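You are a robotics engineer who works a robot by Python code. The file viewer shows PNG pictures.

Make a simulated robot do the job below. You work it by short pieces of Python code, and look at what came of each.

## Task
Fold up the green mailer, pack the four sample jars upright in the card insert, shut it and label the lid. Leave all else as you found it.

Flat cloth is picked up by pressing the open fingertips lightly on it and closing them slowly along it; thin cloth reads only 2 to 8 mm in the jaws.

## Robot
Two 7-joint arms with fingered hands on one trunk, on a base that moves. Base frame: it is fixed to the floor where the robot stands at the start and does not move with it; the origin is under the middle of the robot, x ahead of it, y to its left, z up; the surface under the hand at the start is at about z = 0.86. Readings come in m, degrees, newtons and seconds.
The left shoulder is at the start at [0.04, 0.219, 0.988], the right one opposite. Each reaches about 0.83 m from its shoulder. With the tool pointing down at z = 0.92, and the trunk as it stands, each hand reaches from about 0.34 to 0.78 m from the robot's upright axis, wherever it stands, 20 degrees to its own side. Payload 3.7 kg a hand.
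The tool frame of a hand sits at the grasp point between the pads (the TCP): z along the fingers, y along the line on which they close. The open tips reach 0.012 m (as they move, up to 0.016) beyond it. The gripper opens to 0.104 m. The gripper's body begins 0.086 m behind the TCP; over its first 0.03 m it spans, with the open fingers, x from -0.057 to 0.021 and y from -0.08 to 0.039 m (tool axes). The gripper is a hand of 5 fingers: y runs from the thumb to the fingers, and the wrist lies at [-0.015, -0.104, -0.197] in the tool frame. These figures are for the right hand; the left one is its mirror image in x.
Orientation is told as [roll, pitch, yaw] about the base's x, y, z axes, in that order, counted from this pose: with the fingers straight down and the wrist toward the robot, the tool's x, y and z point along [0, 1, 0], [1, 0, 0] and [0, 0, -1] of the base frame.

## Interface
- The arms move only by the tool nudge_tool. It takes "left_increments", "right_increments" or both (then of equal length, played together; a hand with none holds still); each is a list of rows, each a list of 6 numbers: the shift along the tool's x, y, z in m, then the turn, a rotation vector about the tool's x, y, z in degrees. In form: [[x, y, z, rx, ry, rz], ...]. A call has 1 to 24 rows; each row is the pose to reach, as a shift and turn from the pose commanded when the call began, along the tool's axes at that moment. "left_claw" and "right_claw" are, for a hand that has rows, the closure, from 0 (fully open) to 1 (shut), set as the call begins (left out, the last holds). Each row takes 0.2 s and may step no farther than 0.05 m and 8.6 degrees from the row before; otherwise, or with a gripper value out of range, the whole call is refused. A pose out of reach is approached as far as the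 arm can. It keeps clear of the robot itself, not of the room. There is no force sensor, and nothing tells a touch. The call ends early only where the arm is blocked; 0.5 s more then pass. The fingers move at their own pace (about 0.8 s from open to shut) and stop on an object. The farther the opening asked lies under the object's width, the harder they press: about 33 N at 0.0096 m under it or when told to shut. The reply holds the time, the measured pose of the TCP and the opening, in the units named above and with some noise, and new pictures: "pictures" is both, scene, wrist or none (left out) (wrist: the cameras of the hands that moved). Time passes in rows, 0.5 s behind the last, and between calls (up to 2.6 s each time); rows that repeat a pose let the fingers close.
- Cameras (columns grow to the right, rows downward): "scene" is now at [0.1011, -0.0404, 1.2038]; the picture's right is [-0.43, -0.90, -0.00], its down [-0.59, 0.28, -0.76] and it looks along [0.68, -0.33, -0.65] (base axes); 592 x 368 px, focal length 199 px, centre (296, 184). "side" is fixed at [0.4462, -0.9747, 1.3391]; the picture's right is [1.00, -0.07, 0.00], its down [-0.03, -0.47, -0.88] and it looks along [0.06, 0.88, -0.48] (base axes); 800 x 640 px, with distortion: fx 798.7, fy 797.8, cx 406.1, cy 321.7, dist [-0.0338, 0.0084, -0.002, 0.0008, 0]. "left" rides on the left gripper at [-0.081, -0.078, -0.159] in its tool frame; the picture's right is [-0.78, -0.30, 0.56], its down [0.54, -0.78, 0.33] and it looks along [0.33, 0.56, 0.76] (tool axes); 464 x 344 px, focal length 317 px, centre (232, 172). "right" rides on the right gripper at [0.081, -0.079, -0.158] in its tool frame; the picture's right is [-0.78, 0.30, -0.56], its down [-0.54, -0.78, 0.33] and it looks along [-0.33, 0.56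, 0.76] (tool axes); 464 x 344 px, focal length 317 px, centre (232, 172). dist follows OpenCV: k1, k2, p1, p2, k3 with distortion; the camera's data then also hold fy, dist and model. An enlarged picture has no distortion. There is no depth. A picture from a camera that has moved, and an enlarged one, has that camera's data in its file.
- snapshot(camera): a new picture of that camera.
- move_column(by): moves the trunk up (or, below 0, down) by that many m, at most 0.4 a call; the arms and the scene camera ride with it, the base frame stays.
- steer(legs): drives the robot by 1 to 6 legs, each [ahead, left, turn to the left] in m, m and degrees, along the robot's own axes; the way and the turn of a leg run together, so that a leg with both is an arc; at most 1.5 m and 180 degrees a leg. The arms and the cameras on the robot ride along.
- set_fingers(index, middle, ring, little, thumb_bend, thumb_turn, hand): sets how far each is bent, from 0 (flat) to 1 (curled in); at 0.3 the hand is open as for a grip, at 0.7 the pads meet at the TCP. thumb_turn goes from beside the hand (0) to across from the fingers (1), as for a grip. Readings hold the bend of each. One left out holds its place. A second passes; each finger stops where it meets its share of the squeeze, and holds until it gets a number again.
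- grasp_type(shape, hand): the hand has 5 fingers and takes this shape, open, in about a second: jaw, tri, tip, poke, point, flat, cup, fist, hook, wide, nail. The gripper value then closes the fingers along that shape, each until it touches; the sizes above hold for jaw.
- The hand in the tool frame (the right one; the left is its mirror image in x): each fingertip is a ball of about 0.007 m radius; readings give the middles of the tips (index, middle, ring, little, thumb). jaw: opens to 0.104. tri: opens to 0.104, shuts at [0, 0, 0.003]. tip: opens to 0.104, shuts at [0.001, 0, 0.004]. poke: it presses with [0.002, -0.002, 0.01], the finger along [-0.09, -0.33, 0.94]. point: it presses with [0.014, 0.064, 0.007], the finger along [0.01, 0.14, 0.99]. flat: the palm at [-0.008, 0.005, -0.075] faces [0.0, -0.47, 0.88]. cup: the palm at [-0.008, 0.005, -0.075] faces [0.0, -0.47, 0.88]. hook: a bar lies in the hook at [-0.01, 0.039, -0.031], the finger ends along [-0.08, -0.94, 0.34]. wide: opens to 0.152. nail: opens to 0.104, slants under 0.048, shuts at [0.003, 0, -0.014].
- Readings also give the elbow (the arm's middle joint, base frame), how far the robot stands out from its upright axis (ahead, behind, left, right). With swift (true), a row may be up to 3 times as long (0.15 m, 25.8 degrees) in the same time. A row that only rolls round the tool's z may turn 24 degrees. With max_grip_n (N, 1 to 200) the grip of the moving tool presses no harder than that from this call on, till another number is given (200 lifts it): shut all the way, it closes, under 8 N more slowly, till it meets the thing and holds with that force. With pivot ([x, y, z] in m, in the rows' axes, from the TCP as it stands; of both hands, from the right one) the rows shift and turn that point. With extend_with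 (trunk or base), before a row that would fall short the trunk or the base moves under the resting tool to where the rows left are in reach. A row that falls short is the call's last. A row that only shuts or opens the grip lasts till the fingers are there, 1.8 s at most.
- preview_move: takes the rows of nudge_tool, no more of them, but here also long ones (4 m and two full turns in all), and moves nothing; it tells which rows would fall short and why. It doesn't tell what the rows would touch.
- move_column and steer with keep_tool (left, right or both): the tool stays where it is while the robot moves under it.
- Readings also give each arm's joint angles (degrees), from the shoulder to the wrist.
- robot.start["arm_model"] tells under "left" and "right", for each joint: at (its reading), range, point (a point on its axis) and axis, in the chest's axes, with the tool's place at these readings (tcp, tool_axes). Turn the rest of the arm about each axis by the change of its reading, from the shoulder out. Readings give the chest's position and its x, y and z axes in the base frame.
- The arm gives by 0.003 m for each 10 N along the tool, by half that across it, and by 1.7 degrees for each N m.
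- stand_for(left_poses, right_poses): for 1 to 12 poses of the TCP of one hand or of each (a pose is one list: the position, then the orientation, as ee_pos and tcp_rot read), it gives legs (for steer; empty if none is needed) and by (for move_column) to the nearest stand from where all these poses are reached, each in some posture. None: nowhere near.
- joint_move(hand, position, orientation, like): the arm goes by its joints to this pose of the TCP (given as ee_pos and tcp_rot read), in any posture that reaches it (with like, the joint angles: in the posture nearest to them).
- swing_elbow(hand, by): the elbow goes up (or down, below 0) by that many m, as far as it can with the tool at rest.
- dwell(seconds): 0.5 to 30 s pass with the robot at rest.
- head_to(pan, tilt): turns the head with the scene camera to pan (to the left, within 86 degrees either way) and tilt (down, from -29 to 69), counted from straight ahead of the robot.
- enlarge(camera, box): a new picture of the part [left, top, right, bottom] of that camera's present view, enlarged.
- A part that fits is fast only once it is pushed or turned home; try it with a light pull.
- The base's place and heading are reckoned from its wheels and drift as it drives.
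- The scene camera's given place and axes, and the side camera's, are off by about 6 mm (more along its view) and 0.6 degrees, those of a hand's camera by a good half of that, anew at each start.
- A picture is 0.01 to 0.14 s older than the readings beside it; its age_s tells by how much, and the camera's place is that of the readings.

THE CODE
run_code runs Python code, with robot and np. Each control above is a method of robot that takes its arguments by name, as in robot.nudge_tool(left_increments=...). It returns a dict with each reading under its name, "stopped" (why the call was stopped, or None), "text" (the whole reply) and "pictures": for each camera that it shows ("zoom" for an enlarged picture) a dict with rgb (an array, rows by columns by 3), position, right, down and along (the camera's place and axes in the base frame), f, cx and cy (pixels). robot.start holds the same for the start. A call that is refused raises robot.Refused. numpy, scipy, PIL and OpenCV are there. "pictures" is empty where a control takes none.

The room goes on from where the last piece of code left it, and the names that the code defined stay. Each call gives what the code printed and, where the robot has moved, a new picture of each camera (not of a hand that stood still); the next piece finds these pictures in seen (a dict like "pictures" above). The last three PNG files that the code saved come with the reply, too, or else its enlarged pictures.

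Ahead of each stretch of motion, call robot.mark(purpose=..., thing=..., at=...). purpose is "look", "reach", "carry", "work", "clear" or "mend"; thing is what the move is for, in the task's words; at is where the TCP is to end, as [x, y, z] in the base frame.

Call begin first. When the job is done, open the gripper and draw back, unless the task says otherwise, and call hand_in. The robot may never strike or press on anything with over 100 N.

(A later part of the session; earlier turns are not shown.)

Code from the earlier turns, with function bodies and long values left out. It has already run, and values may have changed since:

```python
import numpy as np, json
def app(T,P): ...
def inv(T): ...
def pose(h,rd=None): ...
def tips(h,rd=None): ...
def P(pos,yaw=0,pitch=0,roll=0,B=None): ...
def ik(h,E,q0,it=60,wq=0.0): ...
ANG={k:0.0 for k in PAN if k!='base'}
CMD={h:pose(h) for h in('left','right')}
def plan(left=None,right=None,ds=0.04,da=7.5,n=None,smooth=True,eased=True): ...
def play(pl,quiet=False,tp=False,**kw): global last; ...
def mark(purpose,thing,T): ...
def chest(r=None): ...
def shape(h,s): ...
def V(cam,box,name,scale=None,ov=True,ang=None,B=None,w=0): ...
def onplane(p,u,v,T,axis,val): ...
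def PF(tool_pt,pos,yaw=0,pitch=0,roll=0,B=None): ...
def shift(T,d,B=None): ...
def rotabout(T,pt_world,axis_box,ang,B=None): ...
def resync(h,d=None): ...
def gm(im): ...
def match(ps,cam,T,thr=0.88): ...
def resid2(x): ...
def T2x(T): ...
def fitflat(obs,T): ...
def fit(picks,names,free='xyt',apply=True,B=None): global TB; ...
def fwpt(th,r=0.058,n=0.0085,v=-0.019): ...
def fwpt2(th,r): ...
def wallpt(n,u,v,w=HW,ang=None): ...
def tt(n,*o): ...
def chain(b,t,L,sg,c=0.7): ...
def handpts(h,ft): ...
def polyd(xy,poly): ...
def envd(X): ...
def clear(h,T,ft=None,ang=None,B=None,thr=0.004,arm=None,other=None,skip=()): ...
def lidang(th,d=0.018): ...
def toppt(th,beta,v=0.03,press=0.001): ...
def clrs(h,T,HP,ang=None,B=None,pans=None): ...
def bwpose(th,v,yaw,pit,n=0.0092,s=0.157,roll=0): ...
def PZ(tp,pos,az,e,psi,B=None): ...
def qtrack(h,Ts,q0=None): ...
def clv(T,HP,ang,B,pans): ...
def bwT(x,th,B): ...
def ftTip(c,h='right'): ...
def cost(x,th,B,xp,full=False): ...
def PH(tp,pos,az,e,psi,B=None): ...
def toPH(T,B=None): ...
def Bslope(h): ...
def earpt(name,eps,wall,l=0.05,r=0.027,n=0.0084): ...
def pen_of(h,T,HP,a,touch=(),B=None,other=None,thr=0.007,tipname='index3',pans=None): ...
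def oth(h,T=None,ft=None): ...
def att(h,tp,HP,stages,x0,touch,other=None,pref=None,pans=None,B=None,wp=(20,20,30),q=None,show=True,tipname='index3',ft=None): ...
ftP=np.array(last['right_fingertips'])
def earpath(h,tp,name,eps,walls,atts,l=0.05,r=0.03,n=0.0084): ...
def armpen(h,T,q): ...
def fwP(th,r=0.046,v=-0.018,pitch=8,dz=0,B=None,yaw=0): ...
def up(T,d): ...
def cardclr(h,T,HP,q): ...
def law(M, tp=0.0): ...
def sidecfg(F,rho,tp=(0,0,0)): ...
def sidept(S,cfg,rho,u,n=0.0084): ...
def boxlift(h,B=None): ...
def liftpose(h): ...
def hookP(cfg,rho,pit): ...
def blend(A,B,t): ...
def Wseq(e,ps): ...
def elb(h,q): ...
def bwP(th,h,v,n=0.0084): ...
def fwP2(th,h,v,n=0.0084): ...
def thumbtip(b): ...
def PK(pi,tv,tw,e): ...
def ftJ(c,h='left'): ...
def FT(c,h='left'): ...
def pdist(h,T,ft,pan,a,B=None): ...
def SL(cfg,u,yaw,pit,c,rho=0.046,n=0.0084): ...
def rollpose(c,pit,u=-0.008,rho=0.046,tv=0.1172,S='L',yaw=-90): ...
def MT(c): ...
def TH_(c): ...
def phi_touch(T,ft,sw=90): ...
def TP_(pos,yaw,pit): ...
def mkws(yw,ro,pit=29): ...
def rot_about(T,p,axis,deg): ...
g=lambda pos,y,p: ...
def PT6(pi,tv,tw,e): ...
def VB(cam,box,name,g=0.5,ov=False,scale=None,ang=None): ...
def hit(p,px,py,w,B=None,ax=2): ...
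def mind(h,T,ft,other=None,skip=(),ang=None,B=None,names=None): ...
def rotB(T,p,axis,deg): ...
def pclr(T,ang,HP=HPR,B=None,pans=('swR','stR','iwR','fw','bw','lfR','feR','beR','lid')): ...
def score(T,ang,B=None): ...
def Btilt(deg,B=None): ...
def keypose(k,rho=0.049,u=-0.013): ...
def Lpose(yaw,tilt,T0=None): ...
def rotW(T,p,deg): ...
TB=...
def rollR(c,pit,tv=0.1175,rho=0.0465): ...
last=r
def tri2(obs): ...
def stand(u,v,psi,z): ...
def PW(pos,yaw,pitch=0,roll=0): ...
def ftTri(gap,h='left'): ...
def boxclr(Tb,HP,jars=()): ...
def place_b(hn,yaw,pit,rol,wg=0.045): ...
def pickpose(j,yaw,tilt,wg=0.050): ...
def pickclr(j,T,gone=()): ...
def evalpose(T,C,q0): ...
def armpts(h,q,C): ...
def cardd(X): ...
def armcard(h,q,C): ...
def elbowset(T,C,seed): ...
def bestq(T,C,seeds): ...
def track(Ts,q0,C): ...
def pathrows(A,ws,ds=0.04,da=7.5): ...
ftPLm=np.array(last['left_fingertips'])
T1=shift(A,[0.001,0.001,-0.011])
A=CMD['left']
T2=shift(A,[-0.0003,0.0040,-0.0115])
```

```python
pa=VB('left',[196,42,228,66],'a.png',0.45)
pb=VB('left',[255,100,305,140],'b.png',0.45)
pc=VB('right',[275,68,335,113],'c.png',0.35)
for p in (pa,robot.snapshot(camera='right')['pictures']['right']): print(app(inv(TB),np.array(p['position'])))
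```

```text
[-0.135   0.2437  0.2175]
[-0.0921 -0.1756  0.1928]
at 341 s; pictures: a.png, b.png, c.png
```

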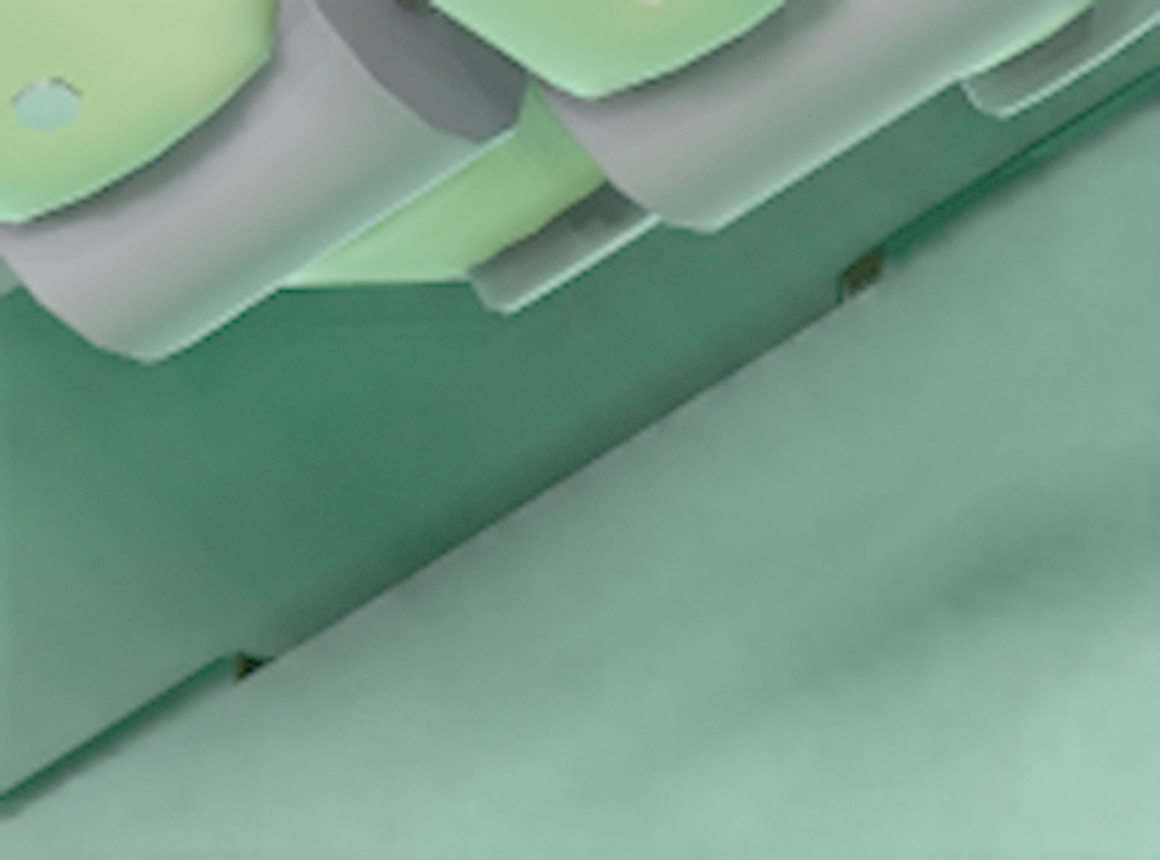

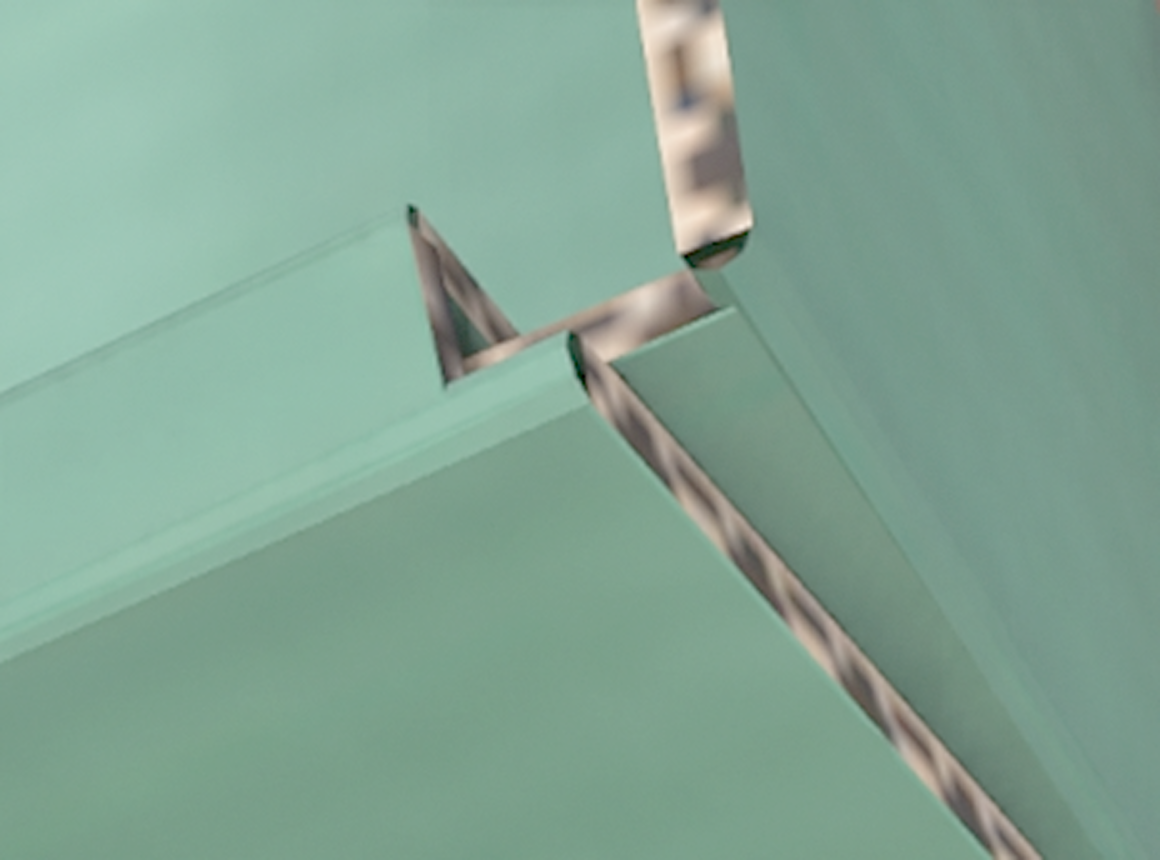

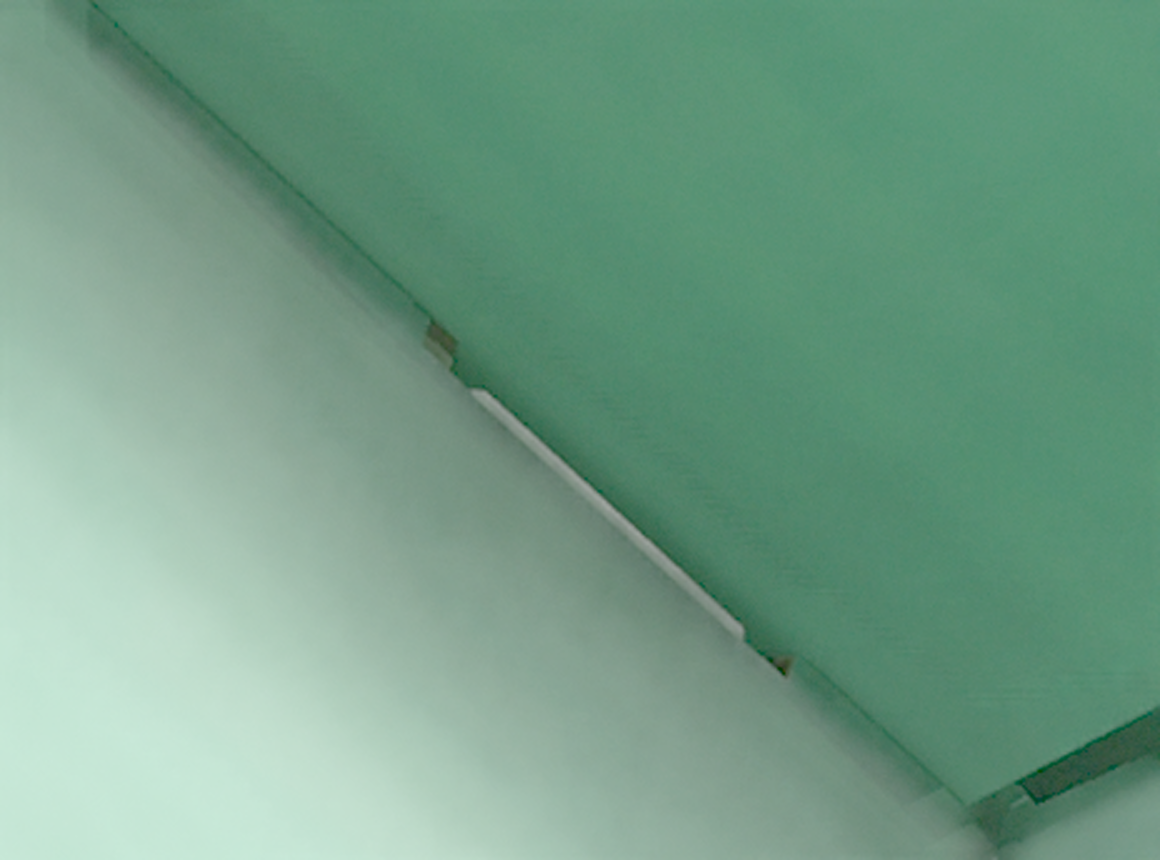

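```python
print(ftP)
print([j['range'] for j in robot.start['arm_model']['right']['joints']] if 'joints' in robot.start['arm_model']['right'] else robot.start['arm_model']['right'].keys())
oth=('left',pose('left'),last['left_fingertips'])
for nm,ft in (('point',np.array(ftP)),('beak',ftJ(1.0,'right'))):
  for pit in (15,25,35,45):
    for yaw in (70,90):
        T=PF(ft[0],[0.0,0.0935,0.014],yaw,pit)
        m=mind('right',T,ft,other=oth)
        q,e=ik('right',inv(chest())@T,np.array(last['right_joint angles'],float))
        print(nm,pit,yaw,{k:round(1000*v) for k,v in m.items() if v<0.012},np.round(q),np.round(e,4),clear('right',T,ft,thr=0.001,arm=q))
```

```text
[[ 0.0145  0.063   0.0003]
 [-0.01   -0.0073 -0.0577]
 [-0.0249 -0.0094 -0.0615]
 [-0.0368 -0.0096 -0.0661]
 [ 0.0178  0.0312 -0.0274]]
dict_keys(['at', 'range', 'point', 'axis', 'slides', 'tcp', 'tool_axes'])
point 15 70 {'base': 7, 'feL': 4, 'beL': 4, 'swL': 6, 'iwL': 0, 'table': 10} [ 29.  28. -37. 108.  64. -64. -26.] 0.0 iwL:index3-0
point 15 90 {'base': 7, 'bw': 6, 'lid': 1, 'feL': 4, 'beL': 4, 'swL': 6, 'iwL': 0, 'lfR': 9, 'table': 10} [ 38.  23. -37.  90.  82. -75. -52.] 0.0 iwL:index3-0
point 25 70 {'base': 7, 'feL': 4, 'beL': 4, 'swL': 6, 'iwL': 0, 'feR': 3, 'swR': 3, 'stR': -1, 'iwR': -1, 'table': 10} [ 21.  28. -32. 106.  71. -55. -38.] 0.0 iwL:index3-0; stR:flange-1; iwR:flange-1
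point 25 90 {'base': 7, 'bw': 0, 'lid': 0, 'feL': 4, 'beL': 4, 'swL': 6, 'iwL': 0, 'beR': 3, 'swR': 2, 'stR': -2, 'iwR': -1, 'lfR': 5, 'table': 10} [ 33.  23. -33.  86.  90. -71. -63.] 0.0 bw:palm-0; lid:palm-0; iwL:index3-0; stR:flange-2; iwR:flange-1
point 35 70 {'base': -2, 'fw': -6, 'feL': 4, 'beL': 4, 'swL': 6, 'iwL': 0, 'feR': -31, 'swR': -31, 'stR': -30, 'iwR': -31, 'table': 1} [ 15.  26. -28. 102.  82. -48. -54.] 0.0 table:thumb1+1; base:middle2+1,thumb1-2,thumb2+0; fw:cam-6; iwL:index3-0; feR:flange-31,wrist-5,cam-6; swR:flange-31,wrist-8,cam-4; stR:flange-30,wrist-8,cam-7; iwR:flange-31,wrist-3,cam-7
point 35 90 {'base': -2, 'fw': 3, 'bw': -1, 'lid': 5, 'feL': 4, 'beL': 4, 'swL': 6, 'iwL': 0, 'feR': 1, 'beR': -30, 'swR': -31, 'stR': -30, 'iwR': -31, 'lfR': 8, 'table': 1} [ 29.  21. -29.  81.  98. -70. -74.] 0.0 table:thumb1+1; base:middle2+1,thumb1-2,thumb2+0; bw:palm-1; iwL:index3-0; feR:cam+1; beR:flange-30,wrist-0; swR:flange-31,wrist-4,cam-5; stR:flange-30,wrist-3,cam-4; iwR:flange-31
point 45 70 {'base': -14, 'fw': -5, 'feL': 4, 'beL': 4, 'swL': 6, 'iwL': 0, 'feR': -31, 'swR': -30, 'stR': 6, 'iwR': -31, 'table': -16} [ 10.  21. -23.  96.  96. -47. -73.] 0.0 table:middle2-8,middle3-7,ring1+0,ring2-8,ring3-7,little2-5,little3-4,thumb1-14,thumb2-9,thumb3-7,flange-2,wrist-8,forearm-6; base:middle1-2,middle2-8,middle3-7,ring1-3,ring2-8,ring3-7,little2-8,little3-7,thumb1-14,thumb2-9,thumb3-8,flange-5; fw:flange-1,cam-5; iwL:index3-0; feR:flange-31,wrist+0,cam-6; swR:flange-30,wrist-3,cam-7; iwR:flange-31,cam-2
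point 45 90 {'base': -14, 'fw': 8, 'bw': -3, 'feL': 4, 'beL': 4, 'swL': 6, 'iwL': 0, 'feR': 5, 'beR': -31, 'swR': -31, 'stR': 6, 'iwR': -31, 'table': -16} [ 27.  18. -26.  74. 107. -71. -85.] 0.0 table:middle2-8,middle3-7,ring1+0,ring2-8,ring3-7,little2-5,little3-4,thumb1-14,thumb2-9,thumb3-7,flange-2,wrist-8,forearm-4; base:middle1-2,middle2-8,middle3-7,ring1-3,ring2-8,ring3-7,little2-8,little3-7,thumb1-14,thumb2-9,thumb3-8,flange-5; bw:palm-3; iwL:index3-0; beR:flange-31; swR:flange-31,cam+1; iwR:flange-31
beak 15 70 {'base': 3, 'feL': 2, 'beL': -5, 'swL': -2, 'stL': -6, 'iwL': -9, 'table': 6} [ 35.  21. -42. 105.  58. -65. -19.] 0.0001 beL:index1-0,index2-0,index3+1,middle1-5,middle2-4; swL:index1-2,index2-1,middle1-2,middle2-1; stL:index1-6,middle1-4; iwL:index1-9,index2-8,index3-5,middle1-8,middle2-7,middle3-2,ring1-0,ring2+1
beak 15 90 {'base': 3, 'lid': 11, 'feL': 0, 'beL': -9, 'swL': -8, 'stL': -9, 'iwL': -9, 'table': 6} [ 41.  18. -41.  91.  77. -74. -45.] 0.0 feL:index1-0,index2+0; beL:middle1-9,middle2-8,middle3-5,ring1-9,ring2-8,ring3-4,little1-5,little2-4,little3-2; swL:index1-2,index2-1,middle1-8,middle2-7,middle3-2,ring1-6,ring2-5,ring3-1,little1-2,little2-1; stL:index1-5,middle1-9,ring1-8,little1-6,little2-5; iwL:index1-9,index2-8,index3-5,middle1-9,middle2-8,middle3-7,ring1-9,ring2-8,ring3-7,little1-8,little2-7,little3-5
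beak 25 70 {'base': 1, 'feL': 3, 'beL': 2, 'swL': 4, 'stL': 3, 'iwL': -3, 'table': 4} [ 27.  22. -36. 105.  63. -56. -29.] 0.0 base:thumb3+1; iwL:index1-2,index2-3,index3-2,middle1-1,middle2-0,middle3+1
beak 25 90 {'base': 1, 'lid': 11, 'feL': 3, 'beL': -4, 'swL': -1, 'stL': -2, 'iwL': -7, 'table': 4} [ 36.  18. -36.  90.  84. -69. -54.] 0.0 base:thumb3+1; beL:middle1-4,middle2-3,middle3-2,ring1-2,ring2-2,ring3-1; swL:middle1-1,middle2-0,middle3+1; stL:middle1-2,ring1-0; iwL:index1-1,index2-3,index3-2,middle1-7,middle2-6,middle3-5,ring1-5,ring2-5,ring3-4,little1+1,little2-1,little3+0
beak 35 70 {'base': -2, 'fw': 8, 'feL': 4, 'beL': 4, 'swL': 6, 'stL': 10, 'iwL': 0, 'feR': 2, 'swR': 0, 'stR': -2, 'iwR': -1, 'table': 1} [ 21.  22. -32. 104.  73. -49. -42.] 0.0 base:thumb3-2; iwL:index2+0,index3-0; swR:wrist+0,forearm+1; stR:wrist-2,forearm+0; iwR:wrist-1
beak 35 90 {'base': -2, 'lid': 10, 'feL': 4, 'beL': 0, 'swL': 3, 'stL': 6, 'iwL': -3, 'beR': 4, 'swR': 0, 'stR': -2, 'iwR': -1, 'table': 1} [ 31.  18. -31.  87.  93. -67. -64.] 0.0 base:thumb3-2; beL:middle2+0; iwL:index2+1,index3-0,middle1+0,middle2-3,middle3-2,ring2-1,ring3-0; swR:wrist-0; stR:wrist-2; iwR:wrist-1
beak 45 70 {'base': -4, 'fw': -19, 'feL': 4, 'beL': 4, 'swL': 6, 'iwL': 0, 'feR': -31, 'swR': -35, 'stR': -36, 'iwR': -31, 'table': -1} [ 15.  19. -27. 101.  87. -45. -60.] 0.0 table:thumb3-1; base:thumb3-4; fw:wrist-19,cam-1,forearm-15; iwL:index3-0; feR:flange-4,wrist-31,forearm-20; swR:flange-1,wrist-35,forearm-24; stR:flange-6,wrist-36,forearm-24; iwR:flange-7,wrist-31,forearm-20
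beak 45 90 {'base': -4, 'fw': -13, 'bw': 12, 'lid': 9, 'feL': 4, 'beL': 3, 'swL': 6, 'iwL': 0, 'feR': -9, 'beR': -24, 'swR': -31, 'stR': -31, 'iwR': -27, 'lfR': 10, 'table': -1} [ 27.  16. -27.  82. 102. -67. -75.] 0.0 table:thumb3-1; base:thumb3-4; fw:cam-13; iwL:index3-0,middle2-0,middle3-0; feR:wrist-6,cam-9,forearm-4; beR:flange-5,wrist-24,forearm-13; swR:flange-4,wrist-31,cam-7,forearm-19; stR:flange-9,wrist-31,cam-9,forearm-19; iwR:flange-11,wrist-27,cam-9,forearm-14
at 341 s; pictures: none, as the robot has not moved
```

```python
A=CMD['right']
U1=shift(A,[0,0,0.045]);U2=P([-0.02,-0.075,0.095],82,6)
pl=plan(right=[U1,U2])
oth=('left',pose('left'),last['left_fingertips'])
for T in pl['right']: print(np.round((inv(TB)@T)[:3,3],3),clear('right',T,other=oth))
print('pt',clear('right',U2,ftP,other=oth))
fp=np.array(ftP)
W1=PF(fp[0],[-0.002,0.055,0.07],73,12);W2=PF(fp[0],[0,0.078,0.025],70,15);W3=PF(fp[0],[0,0.089,0.0145],70,15)
sv=CMD['right'];CMD['right']=U2
pl2=plan(right=[W1,W2,W3]);CMD['right']=sv
qs=qtrack('right',pl['right']+pl2['right'])
for T,(q,e) in zip(pl2['right'],qs[len(pl['right']):]): print(np.round(app(inv(TB)@T,fp[0]),3),np.round(q),clear('right',T,ftP,other=oth,arm=q))
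```

```text
[-0.01  -0.105  0.049] 
[-0.01  -0.105  0.077] 
[-0.013 -0.097  0.089] 
[-0.017 -0.083  0.094] 
[-0.02  -0.075  0.095] 
pt 
[-0.02   0.005  0.098] [ 42.  38. -30. 110.  84. -84. -31.] 
[-0.008  0.034  0.086] [ 40.  35. -32. 110.  78. -79. -27.] 
[-0.002  0.056  0.069] [ 36.  33. -33. 111.  73. -74. -24.] 
[-0.001  0.069  0.042] [ 32.  32. -34. 110.  69. -68. -25.] 
[-0.     0.08   0.022] [ 29.  30. -35. 109.  66. -65. -26.] 
[0.    0.089 0.014] [ 29.  29. -36. 108.  64. -64. -26.]
at 341 s; pictures: none, as the robot has not moved
```

```python
mark('reach','left inner wall of the green mailer',W3)
play(pl,quiet=True)
r=robot.grasp_type(shape='point',hand='right');last=r
play(pl2,tp=True)
VB('scene',[255,150,345,220],'b.png',0.6)
VB('right',[120,0,464,260],'a.png',0.5)
```

```text
t=347.4 stop=None chest z 1.170
 left [-0.0308  0.1734  0.0675] rpy [ -0.1  -5.6 -74.6] err(mm,deg) [ 0.8 -4.6 16.3] [-3.5 -1.   0.4] gap 0.0000 point q [ 101.   55. -114.  114.  112.  -34.  -32.] elb [-0.22  0.52  0.34]
    bend [0.29, 1.0, 1.0, 1.0, 0.98, 0.87] tips(tool) [[-0.0141, 0.0617, -0.0002], [0.0107, -0.0072, -0.0571], [0.0248, -0.0102, -0.0624], [0.0369, -0.0104, -0.0668], [-0.0187, 0.0307, -0.0274]]
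    tips(box) [[-0.0281, 0.1105, 0.0737], [-0.0237, 0.1886, 0.1236], [-0.0111, 0.1957, 0.1286], [0.0004, 0.1995, 0.1329], [-0.0413, 0.1416, 0.0978]]
 right [-0.0067  0.0261 -0.0026] rpy [ -0.1 -14.9  70.3] err(mm,deg) [ 0.5 -0.7 -1.1] [-0.1 -0.1  0.3] gap 0.0001 point q [ 29.  29. -37. 108.  64. -64. -26.] elb [-0.25 -0.31  0.07]
    bend [0.28, 1.0, 1.0, 1.0, 0.99, 0.87] tips(tool) [[0.0141, 0.0634, 0.0008], [-0.01, -0.0072, -0.0575], [-0.025, -0.0086, -0.0619], [-0.0367, -0.0102, -0.0669], [0.0179, 0.0308, -0.0262]]
    tips(box) [[0.0007, 0.0887, 0.0129], [-0.0047, 0.0023, 0.0511], [0.0086, -0.0051, 0.055], [0.0186, -0.0117, 0.0595], [-0.0158, 0.0538, 0.0306]]
at 347 s; pictures: scene, right, left, side, b.png, a.png
```

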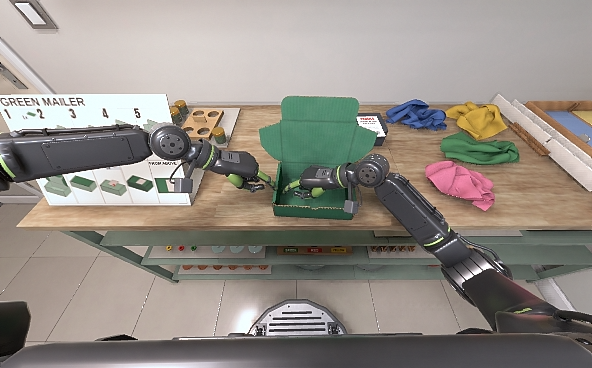

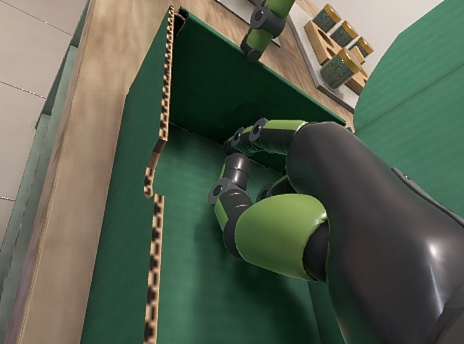

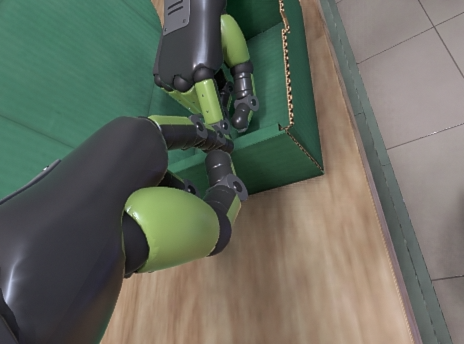

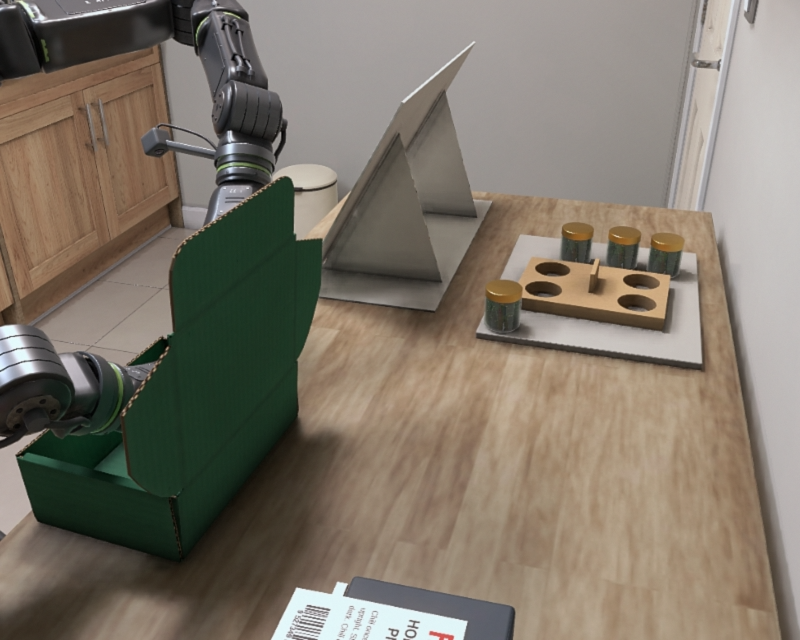

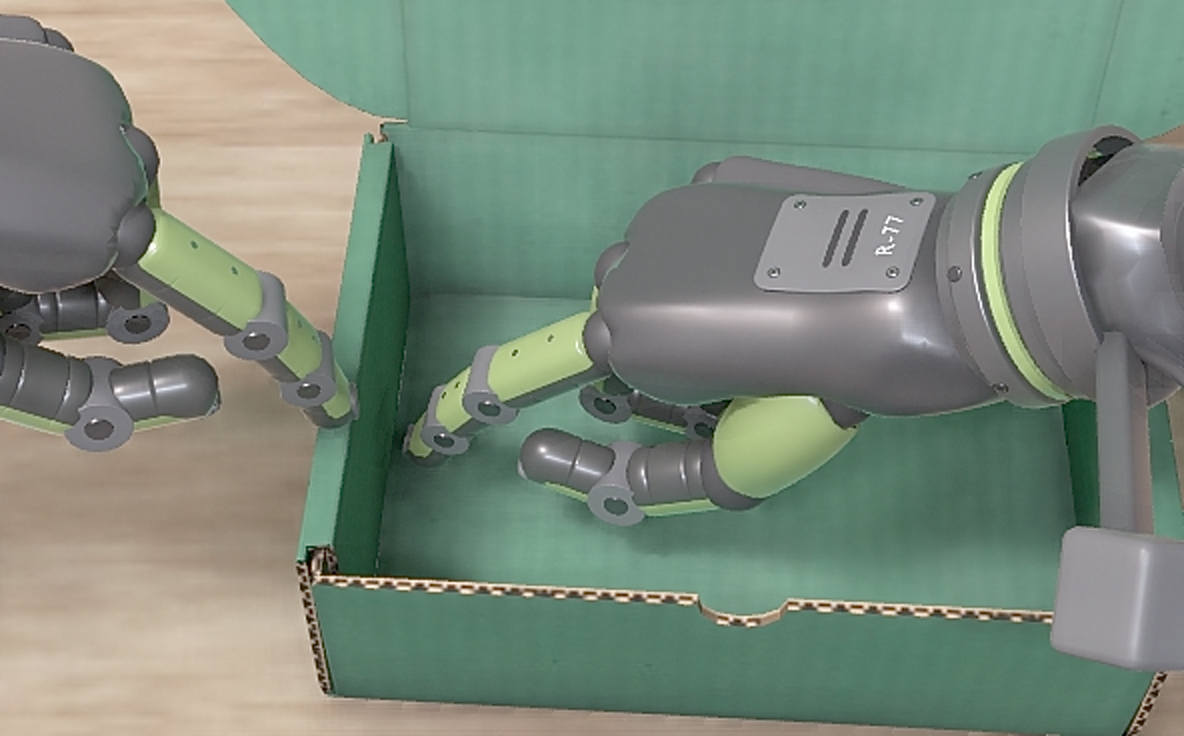

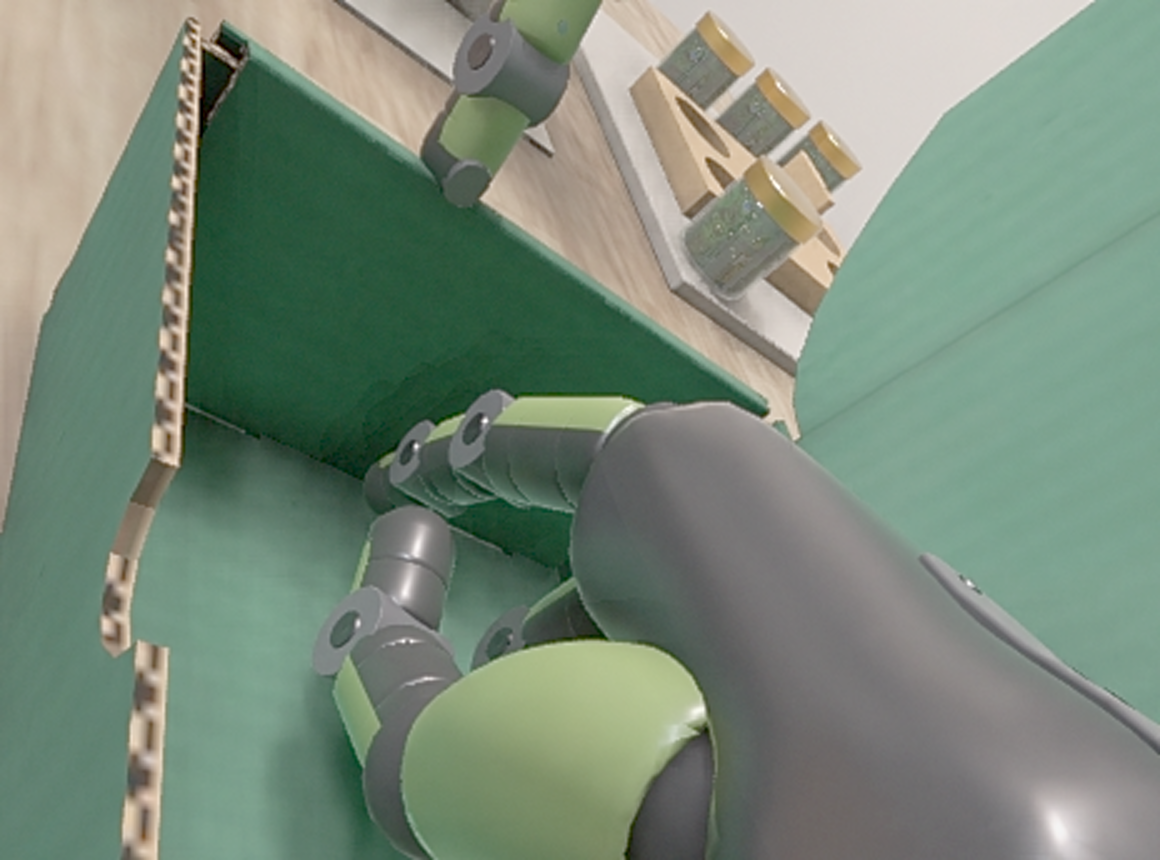

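```python
p1=VB('scene',[265,150,370,225],'a.png',0.6)
p2=V('side',[0,380,320,600],'b.png',ov=False)
p3=VB('right',[165,110,245,170],'c.png',0.35)
```

```text
at 347 s; pictures: a.png, b.png, c.png
```

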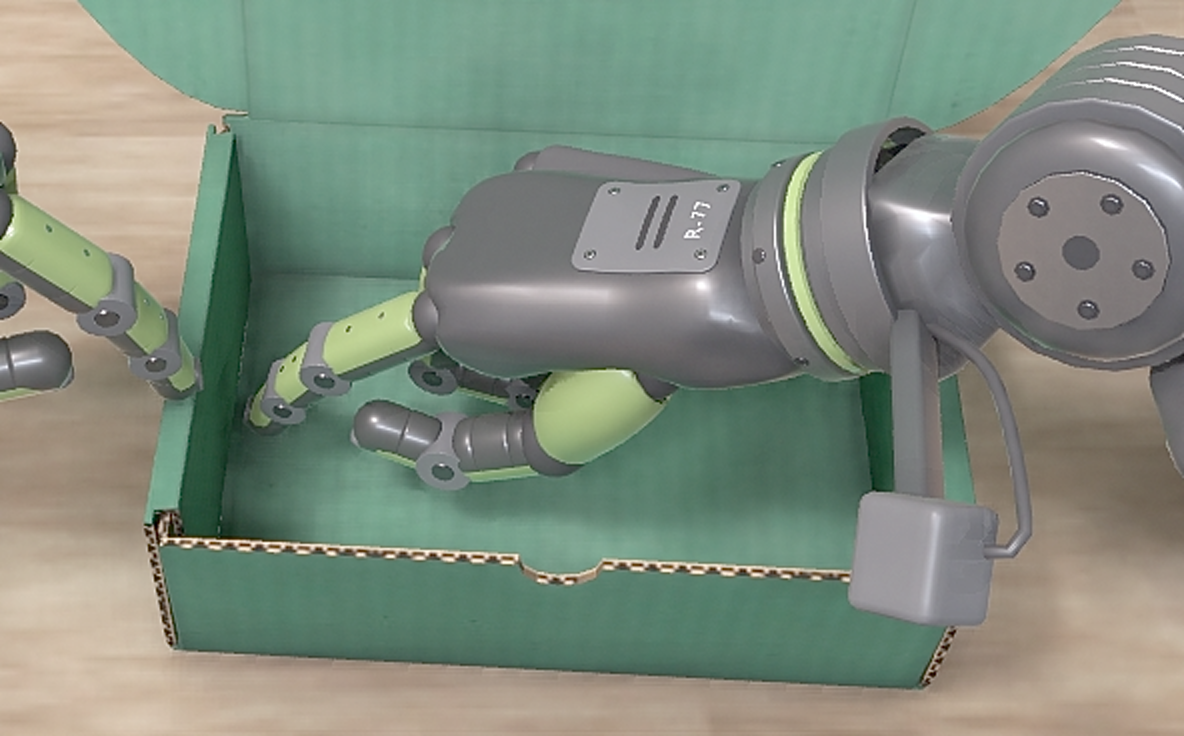

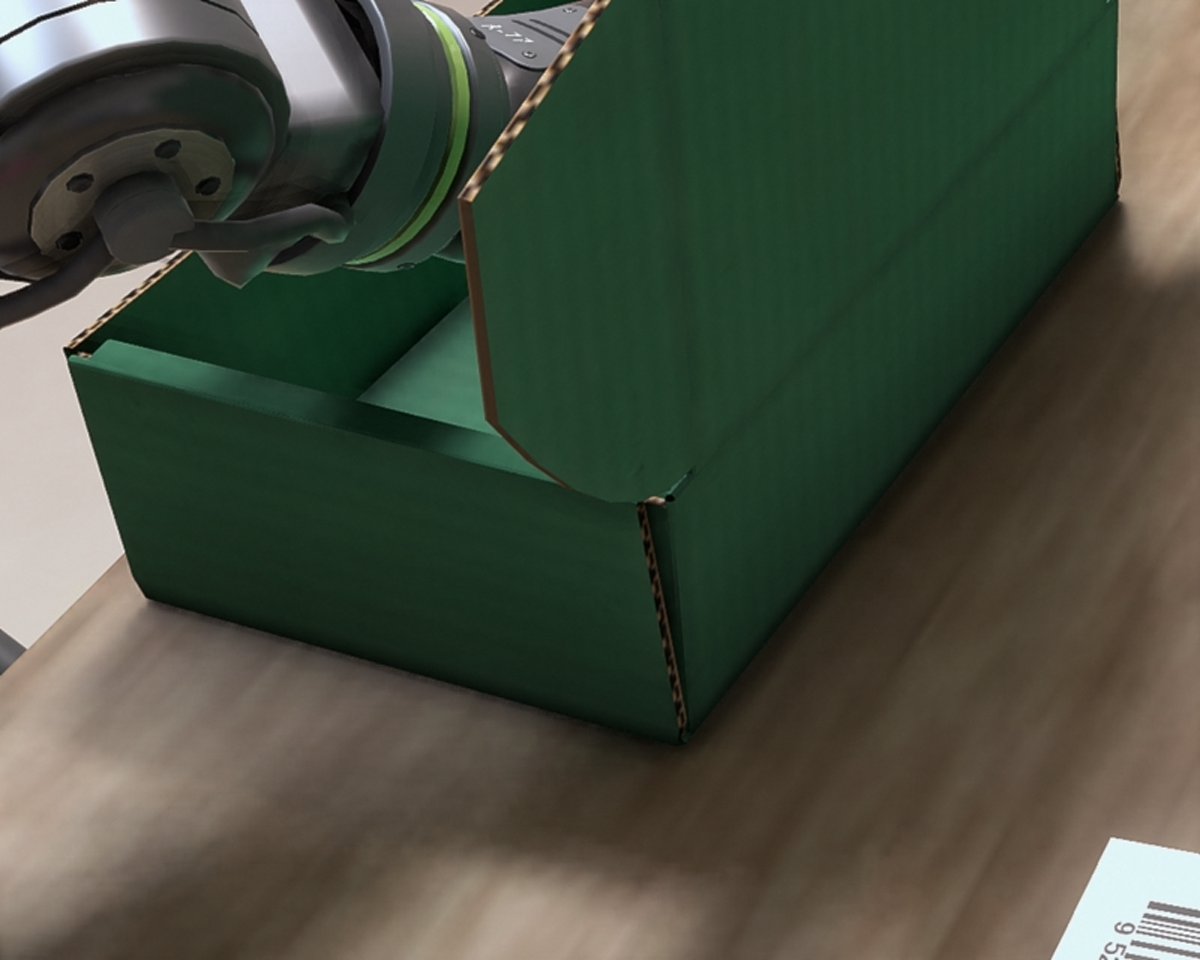

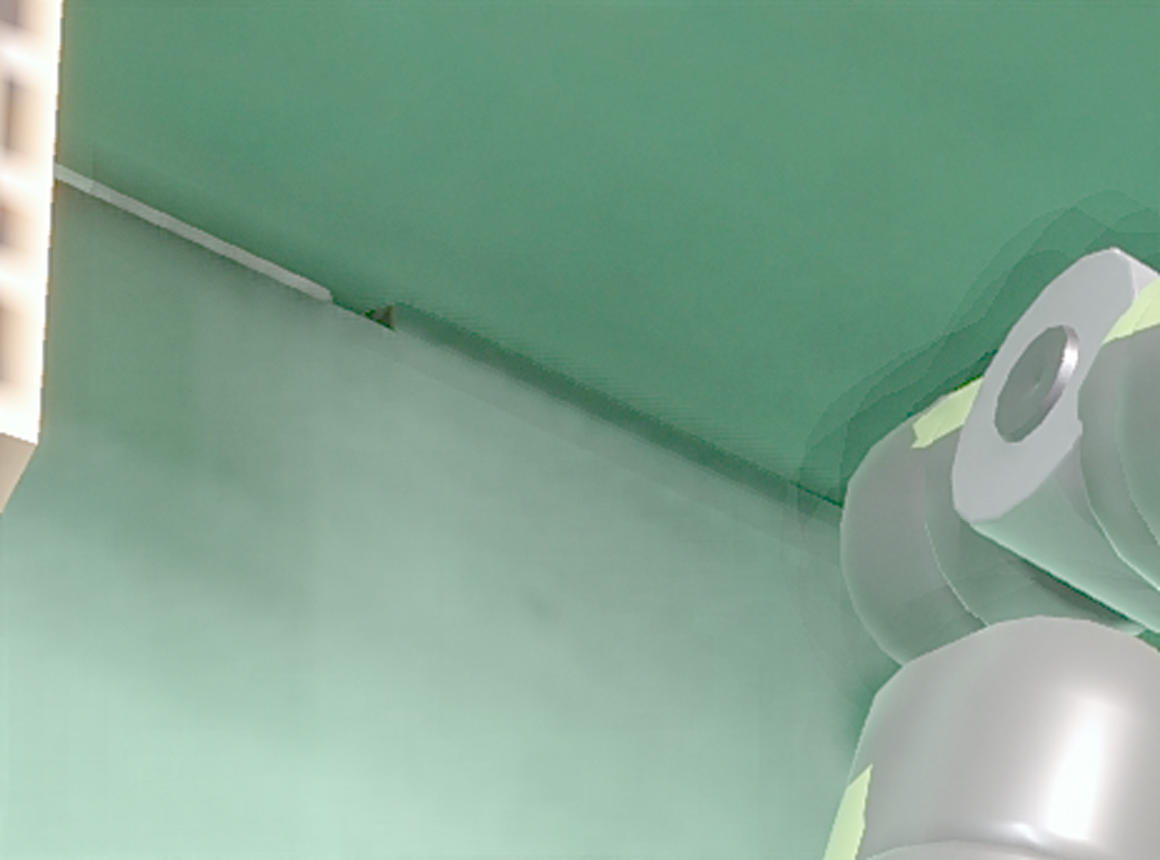

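```python
pk=[(p1,174,650,'base',-0.0725,0.107,-0.002),(p1,922,688,'base',-0.0725,-0.107,-0.002),(p2,684,744,'base',0.0717,-0.1088,-0.002),(p2,148,598,'base',-0.0705,-0.1088,-0.002),(p2,1119,198,'base',0.0725,0.108,-0.002)]
T_,_=fit(pk,[],'xyzrpt',apply=False)
T_,_=fit(pk,[],'xyt',apply=False)
for h in('left','right'): print(h,np.round(app(inv(T_),tips(h))[0],4))
print({k:round(v,1) for k,v in ANG.items()})
```

```text
base {'x': np.float64(-0.0063), 'y': np.float64(0.0008), 'z': np.float64(0.0008), 'r': np.float64(-0.0588), 'p': np.float64(0.2039), 't': np.float64(-3.1333)} in TW [-0.0585 -0.0613 -4.2235] {} res mm [ 1.5  0.  -1.  -0.2 -0.3  0.2  0.5 -0.4 -0.4 -0.1]
base {'x': np.float64(-0.0062), 'y': np.float64(0.0011), 't': np.float64(-3.1891)} in TW [-0.0585 -0.0609 -4.2793] {} res mm [ 1.2  0.4 -1.7  0.4 -0.2  0.4  1.   0.2 -0.1  0.1]
left [-0.0279  0.108   0.0737]
right [0.0021 0.0878 0.0129]
{'fw': np.float64(84.9), 'bw': 85, 'lid': 0, 'tuck': 0, 'feL': 90, 'beL': 90, 'swL': 90, 'stL': np.float64(72.7), 'iwL': np.float64(107.3), 'lfL': 0, 'feR': 90, 'beR': 90, 'swR': np.float64(89.8), 'stR': np.float64(82.4), 'iwR': np.float64(97.6), 'lfR': 0}
at 347 s; pictures: none, as the robot has not moved
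```

```python
TB=T_
A=CMD['left']
Lh=PZ(ftPLm[0],[-0.015,0.1015,0.083],-77,88,-5)
L1=shift(A,[0.0005,-0.005,0.012]);L2=shift(A,[0.002,-0.008,0.026])
mark('mend','left side wall tabs',Lh)
print(np.round(app(inv(TB)@L2,np.array(ftPLm[0])),4))
play({'left':[L1,L2,Lh]},tp=True)
p1=VB('scene',[265,150,370,225],'a.png',0.6,ov=True)
p3=VB('right',[165,110,245,170],'c.png',0.35)
```

```text
[-0.0263  0.1025  0.0795]
t=348.5 stop=None chest z 1.171
 left [-0.0233  0.1672  0.0796] rpy [ -0.4  -2.3 -72.1] err(mm,deg) [-1.6  0.9 -1.1] [-0.4  0.1 -0.1] gap 0.0961 point q [ 103.   51. -113.  111.  112.  -39.  -29.] elb [-0.23  0.49  0.35]
    bend [0.37, 1.0, 1.0, 1.0, 0.98, 0.87] tips(tool) [[-0.0133, 0.049, 0.0036], [0.0107, -0.0072, -0.0571], [0.0248, -0.0102, -0.0624], [0.0369, -0.0104, -0.0668], [-0.0187, 0.0307, -0.0274]]
    tips(box) [[-0.0209, 0.1163, 0.0781], [-0.0156, 0.1796, 0.1363], [-0.0032, 0.187, 0.1414], [0.0083, 0.1911, 0.1457], [-0.0318, 0.1333, 0.1083]]
 right [-0.0015  0.0253 -0.0026] rpy [  0.1 -14.8  73.5] err(mm,deg) [ 0.9 -0.3 -1.1] [-0.2  0.1  0.3] gap 0.0001 point q [ 29.  29. -37. 108.  64. -64. -26.] elb [-0.22 -0.32  0.07]
    bend [0.28, 1.0, 1.0, 1.0, 0.99, 0.87] tips(tool) [[0.0141, 0.0634, 0.0008], [-0.01, -0.0072, -0.0575], [-0.025, -0.0086, -0.0619], [-0.0367, -0.0102, -0.0669], [0.0179, 0.0308, -0.0262]]
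    tips(box) [[0.0025, 0.0882, 0.0128], [0.0021, 0.0017, 0.0511], [0.0157, -0.005, 0.055], [0.0262, -0.011, 0.0594], [-0.012, 0.0525, 0.0306]]
at 348 s; pictures: scene, left, side, a.png, c.png
```

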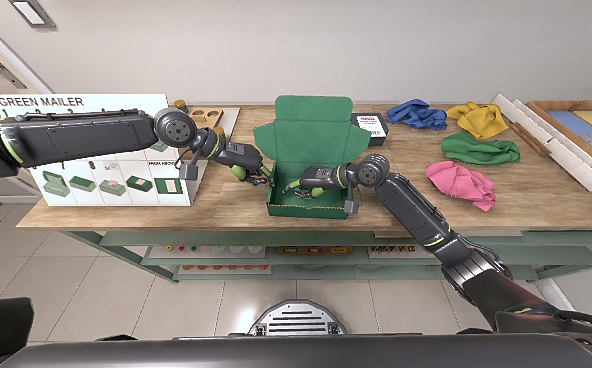

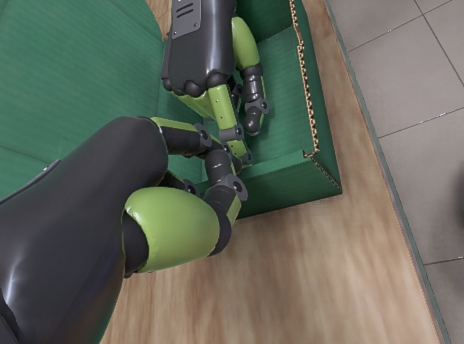

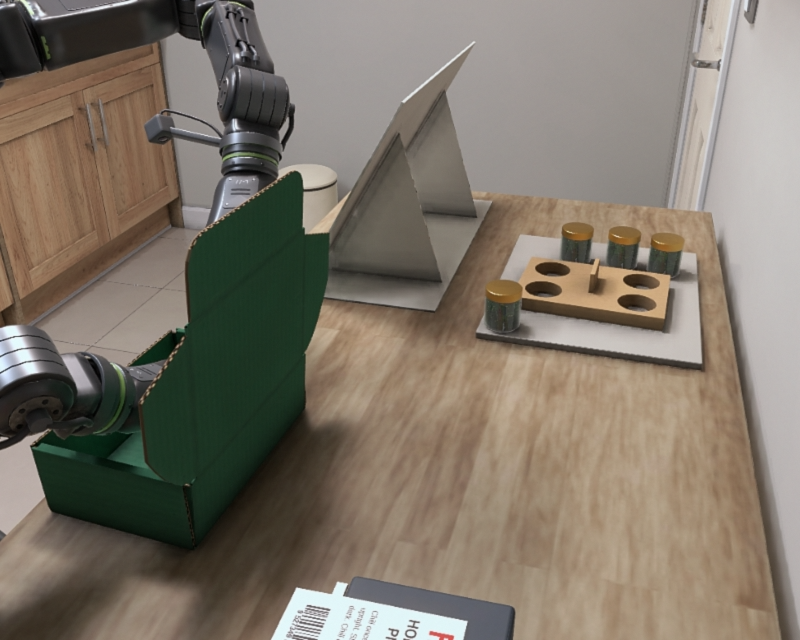

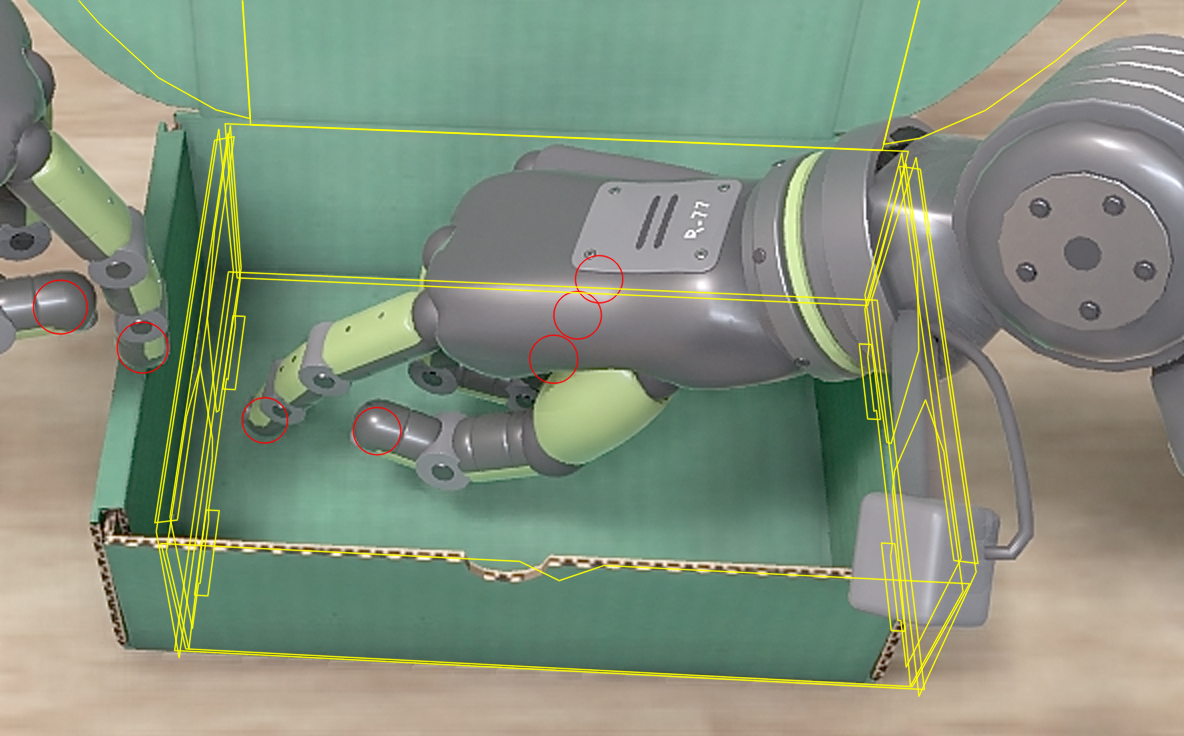

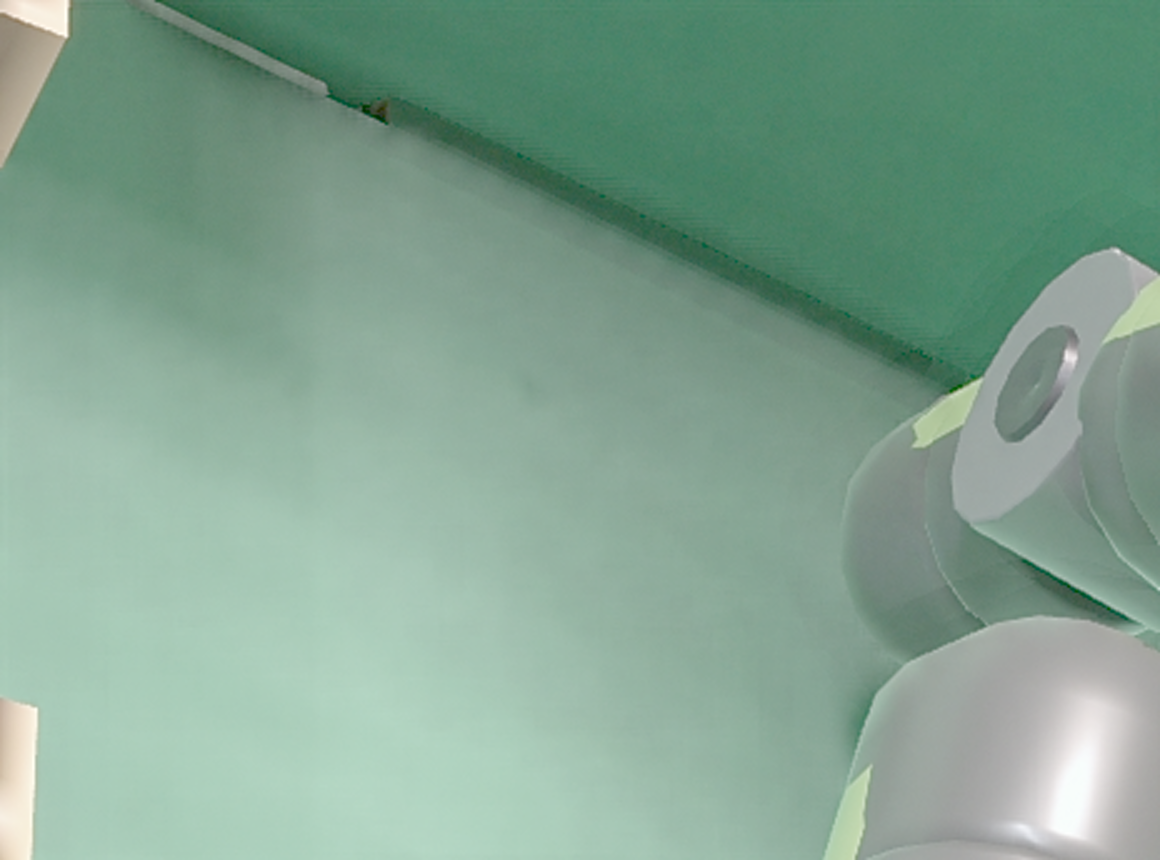

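```python
p2=V('side',[0,380,320,600],'b.png',ov=False)
pk=[(p1,124,646,'base',-0.0725,0.107,-0.002),(p1,872,682,'base',-0.0725,-0.107,-0.002)]
T_,_=fit(pk,[],'xyt',apply=False)
p1=VB('scene',[265,150,370,225],'a.png',0.6)
```

```text
base {'x': np.float64(0.0027), 'y': np.float64(0.0149), 't': np.float64(0.2161)} in TW [-0.0547 -0.0463 -4.0632] {} res mm [ 1.6  0.1 -1.6  0.1]
at 348 s; pictures: b.png, a.png
```

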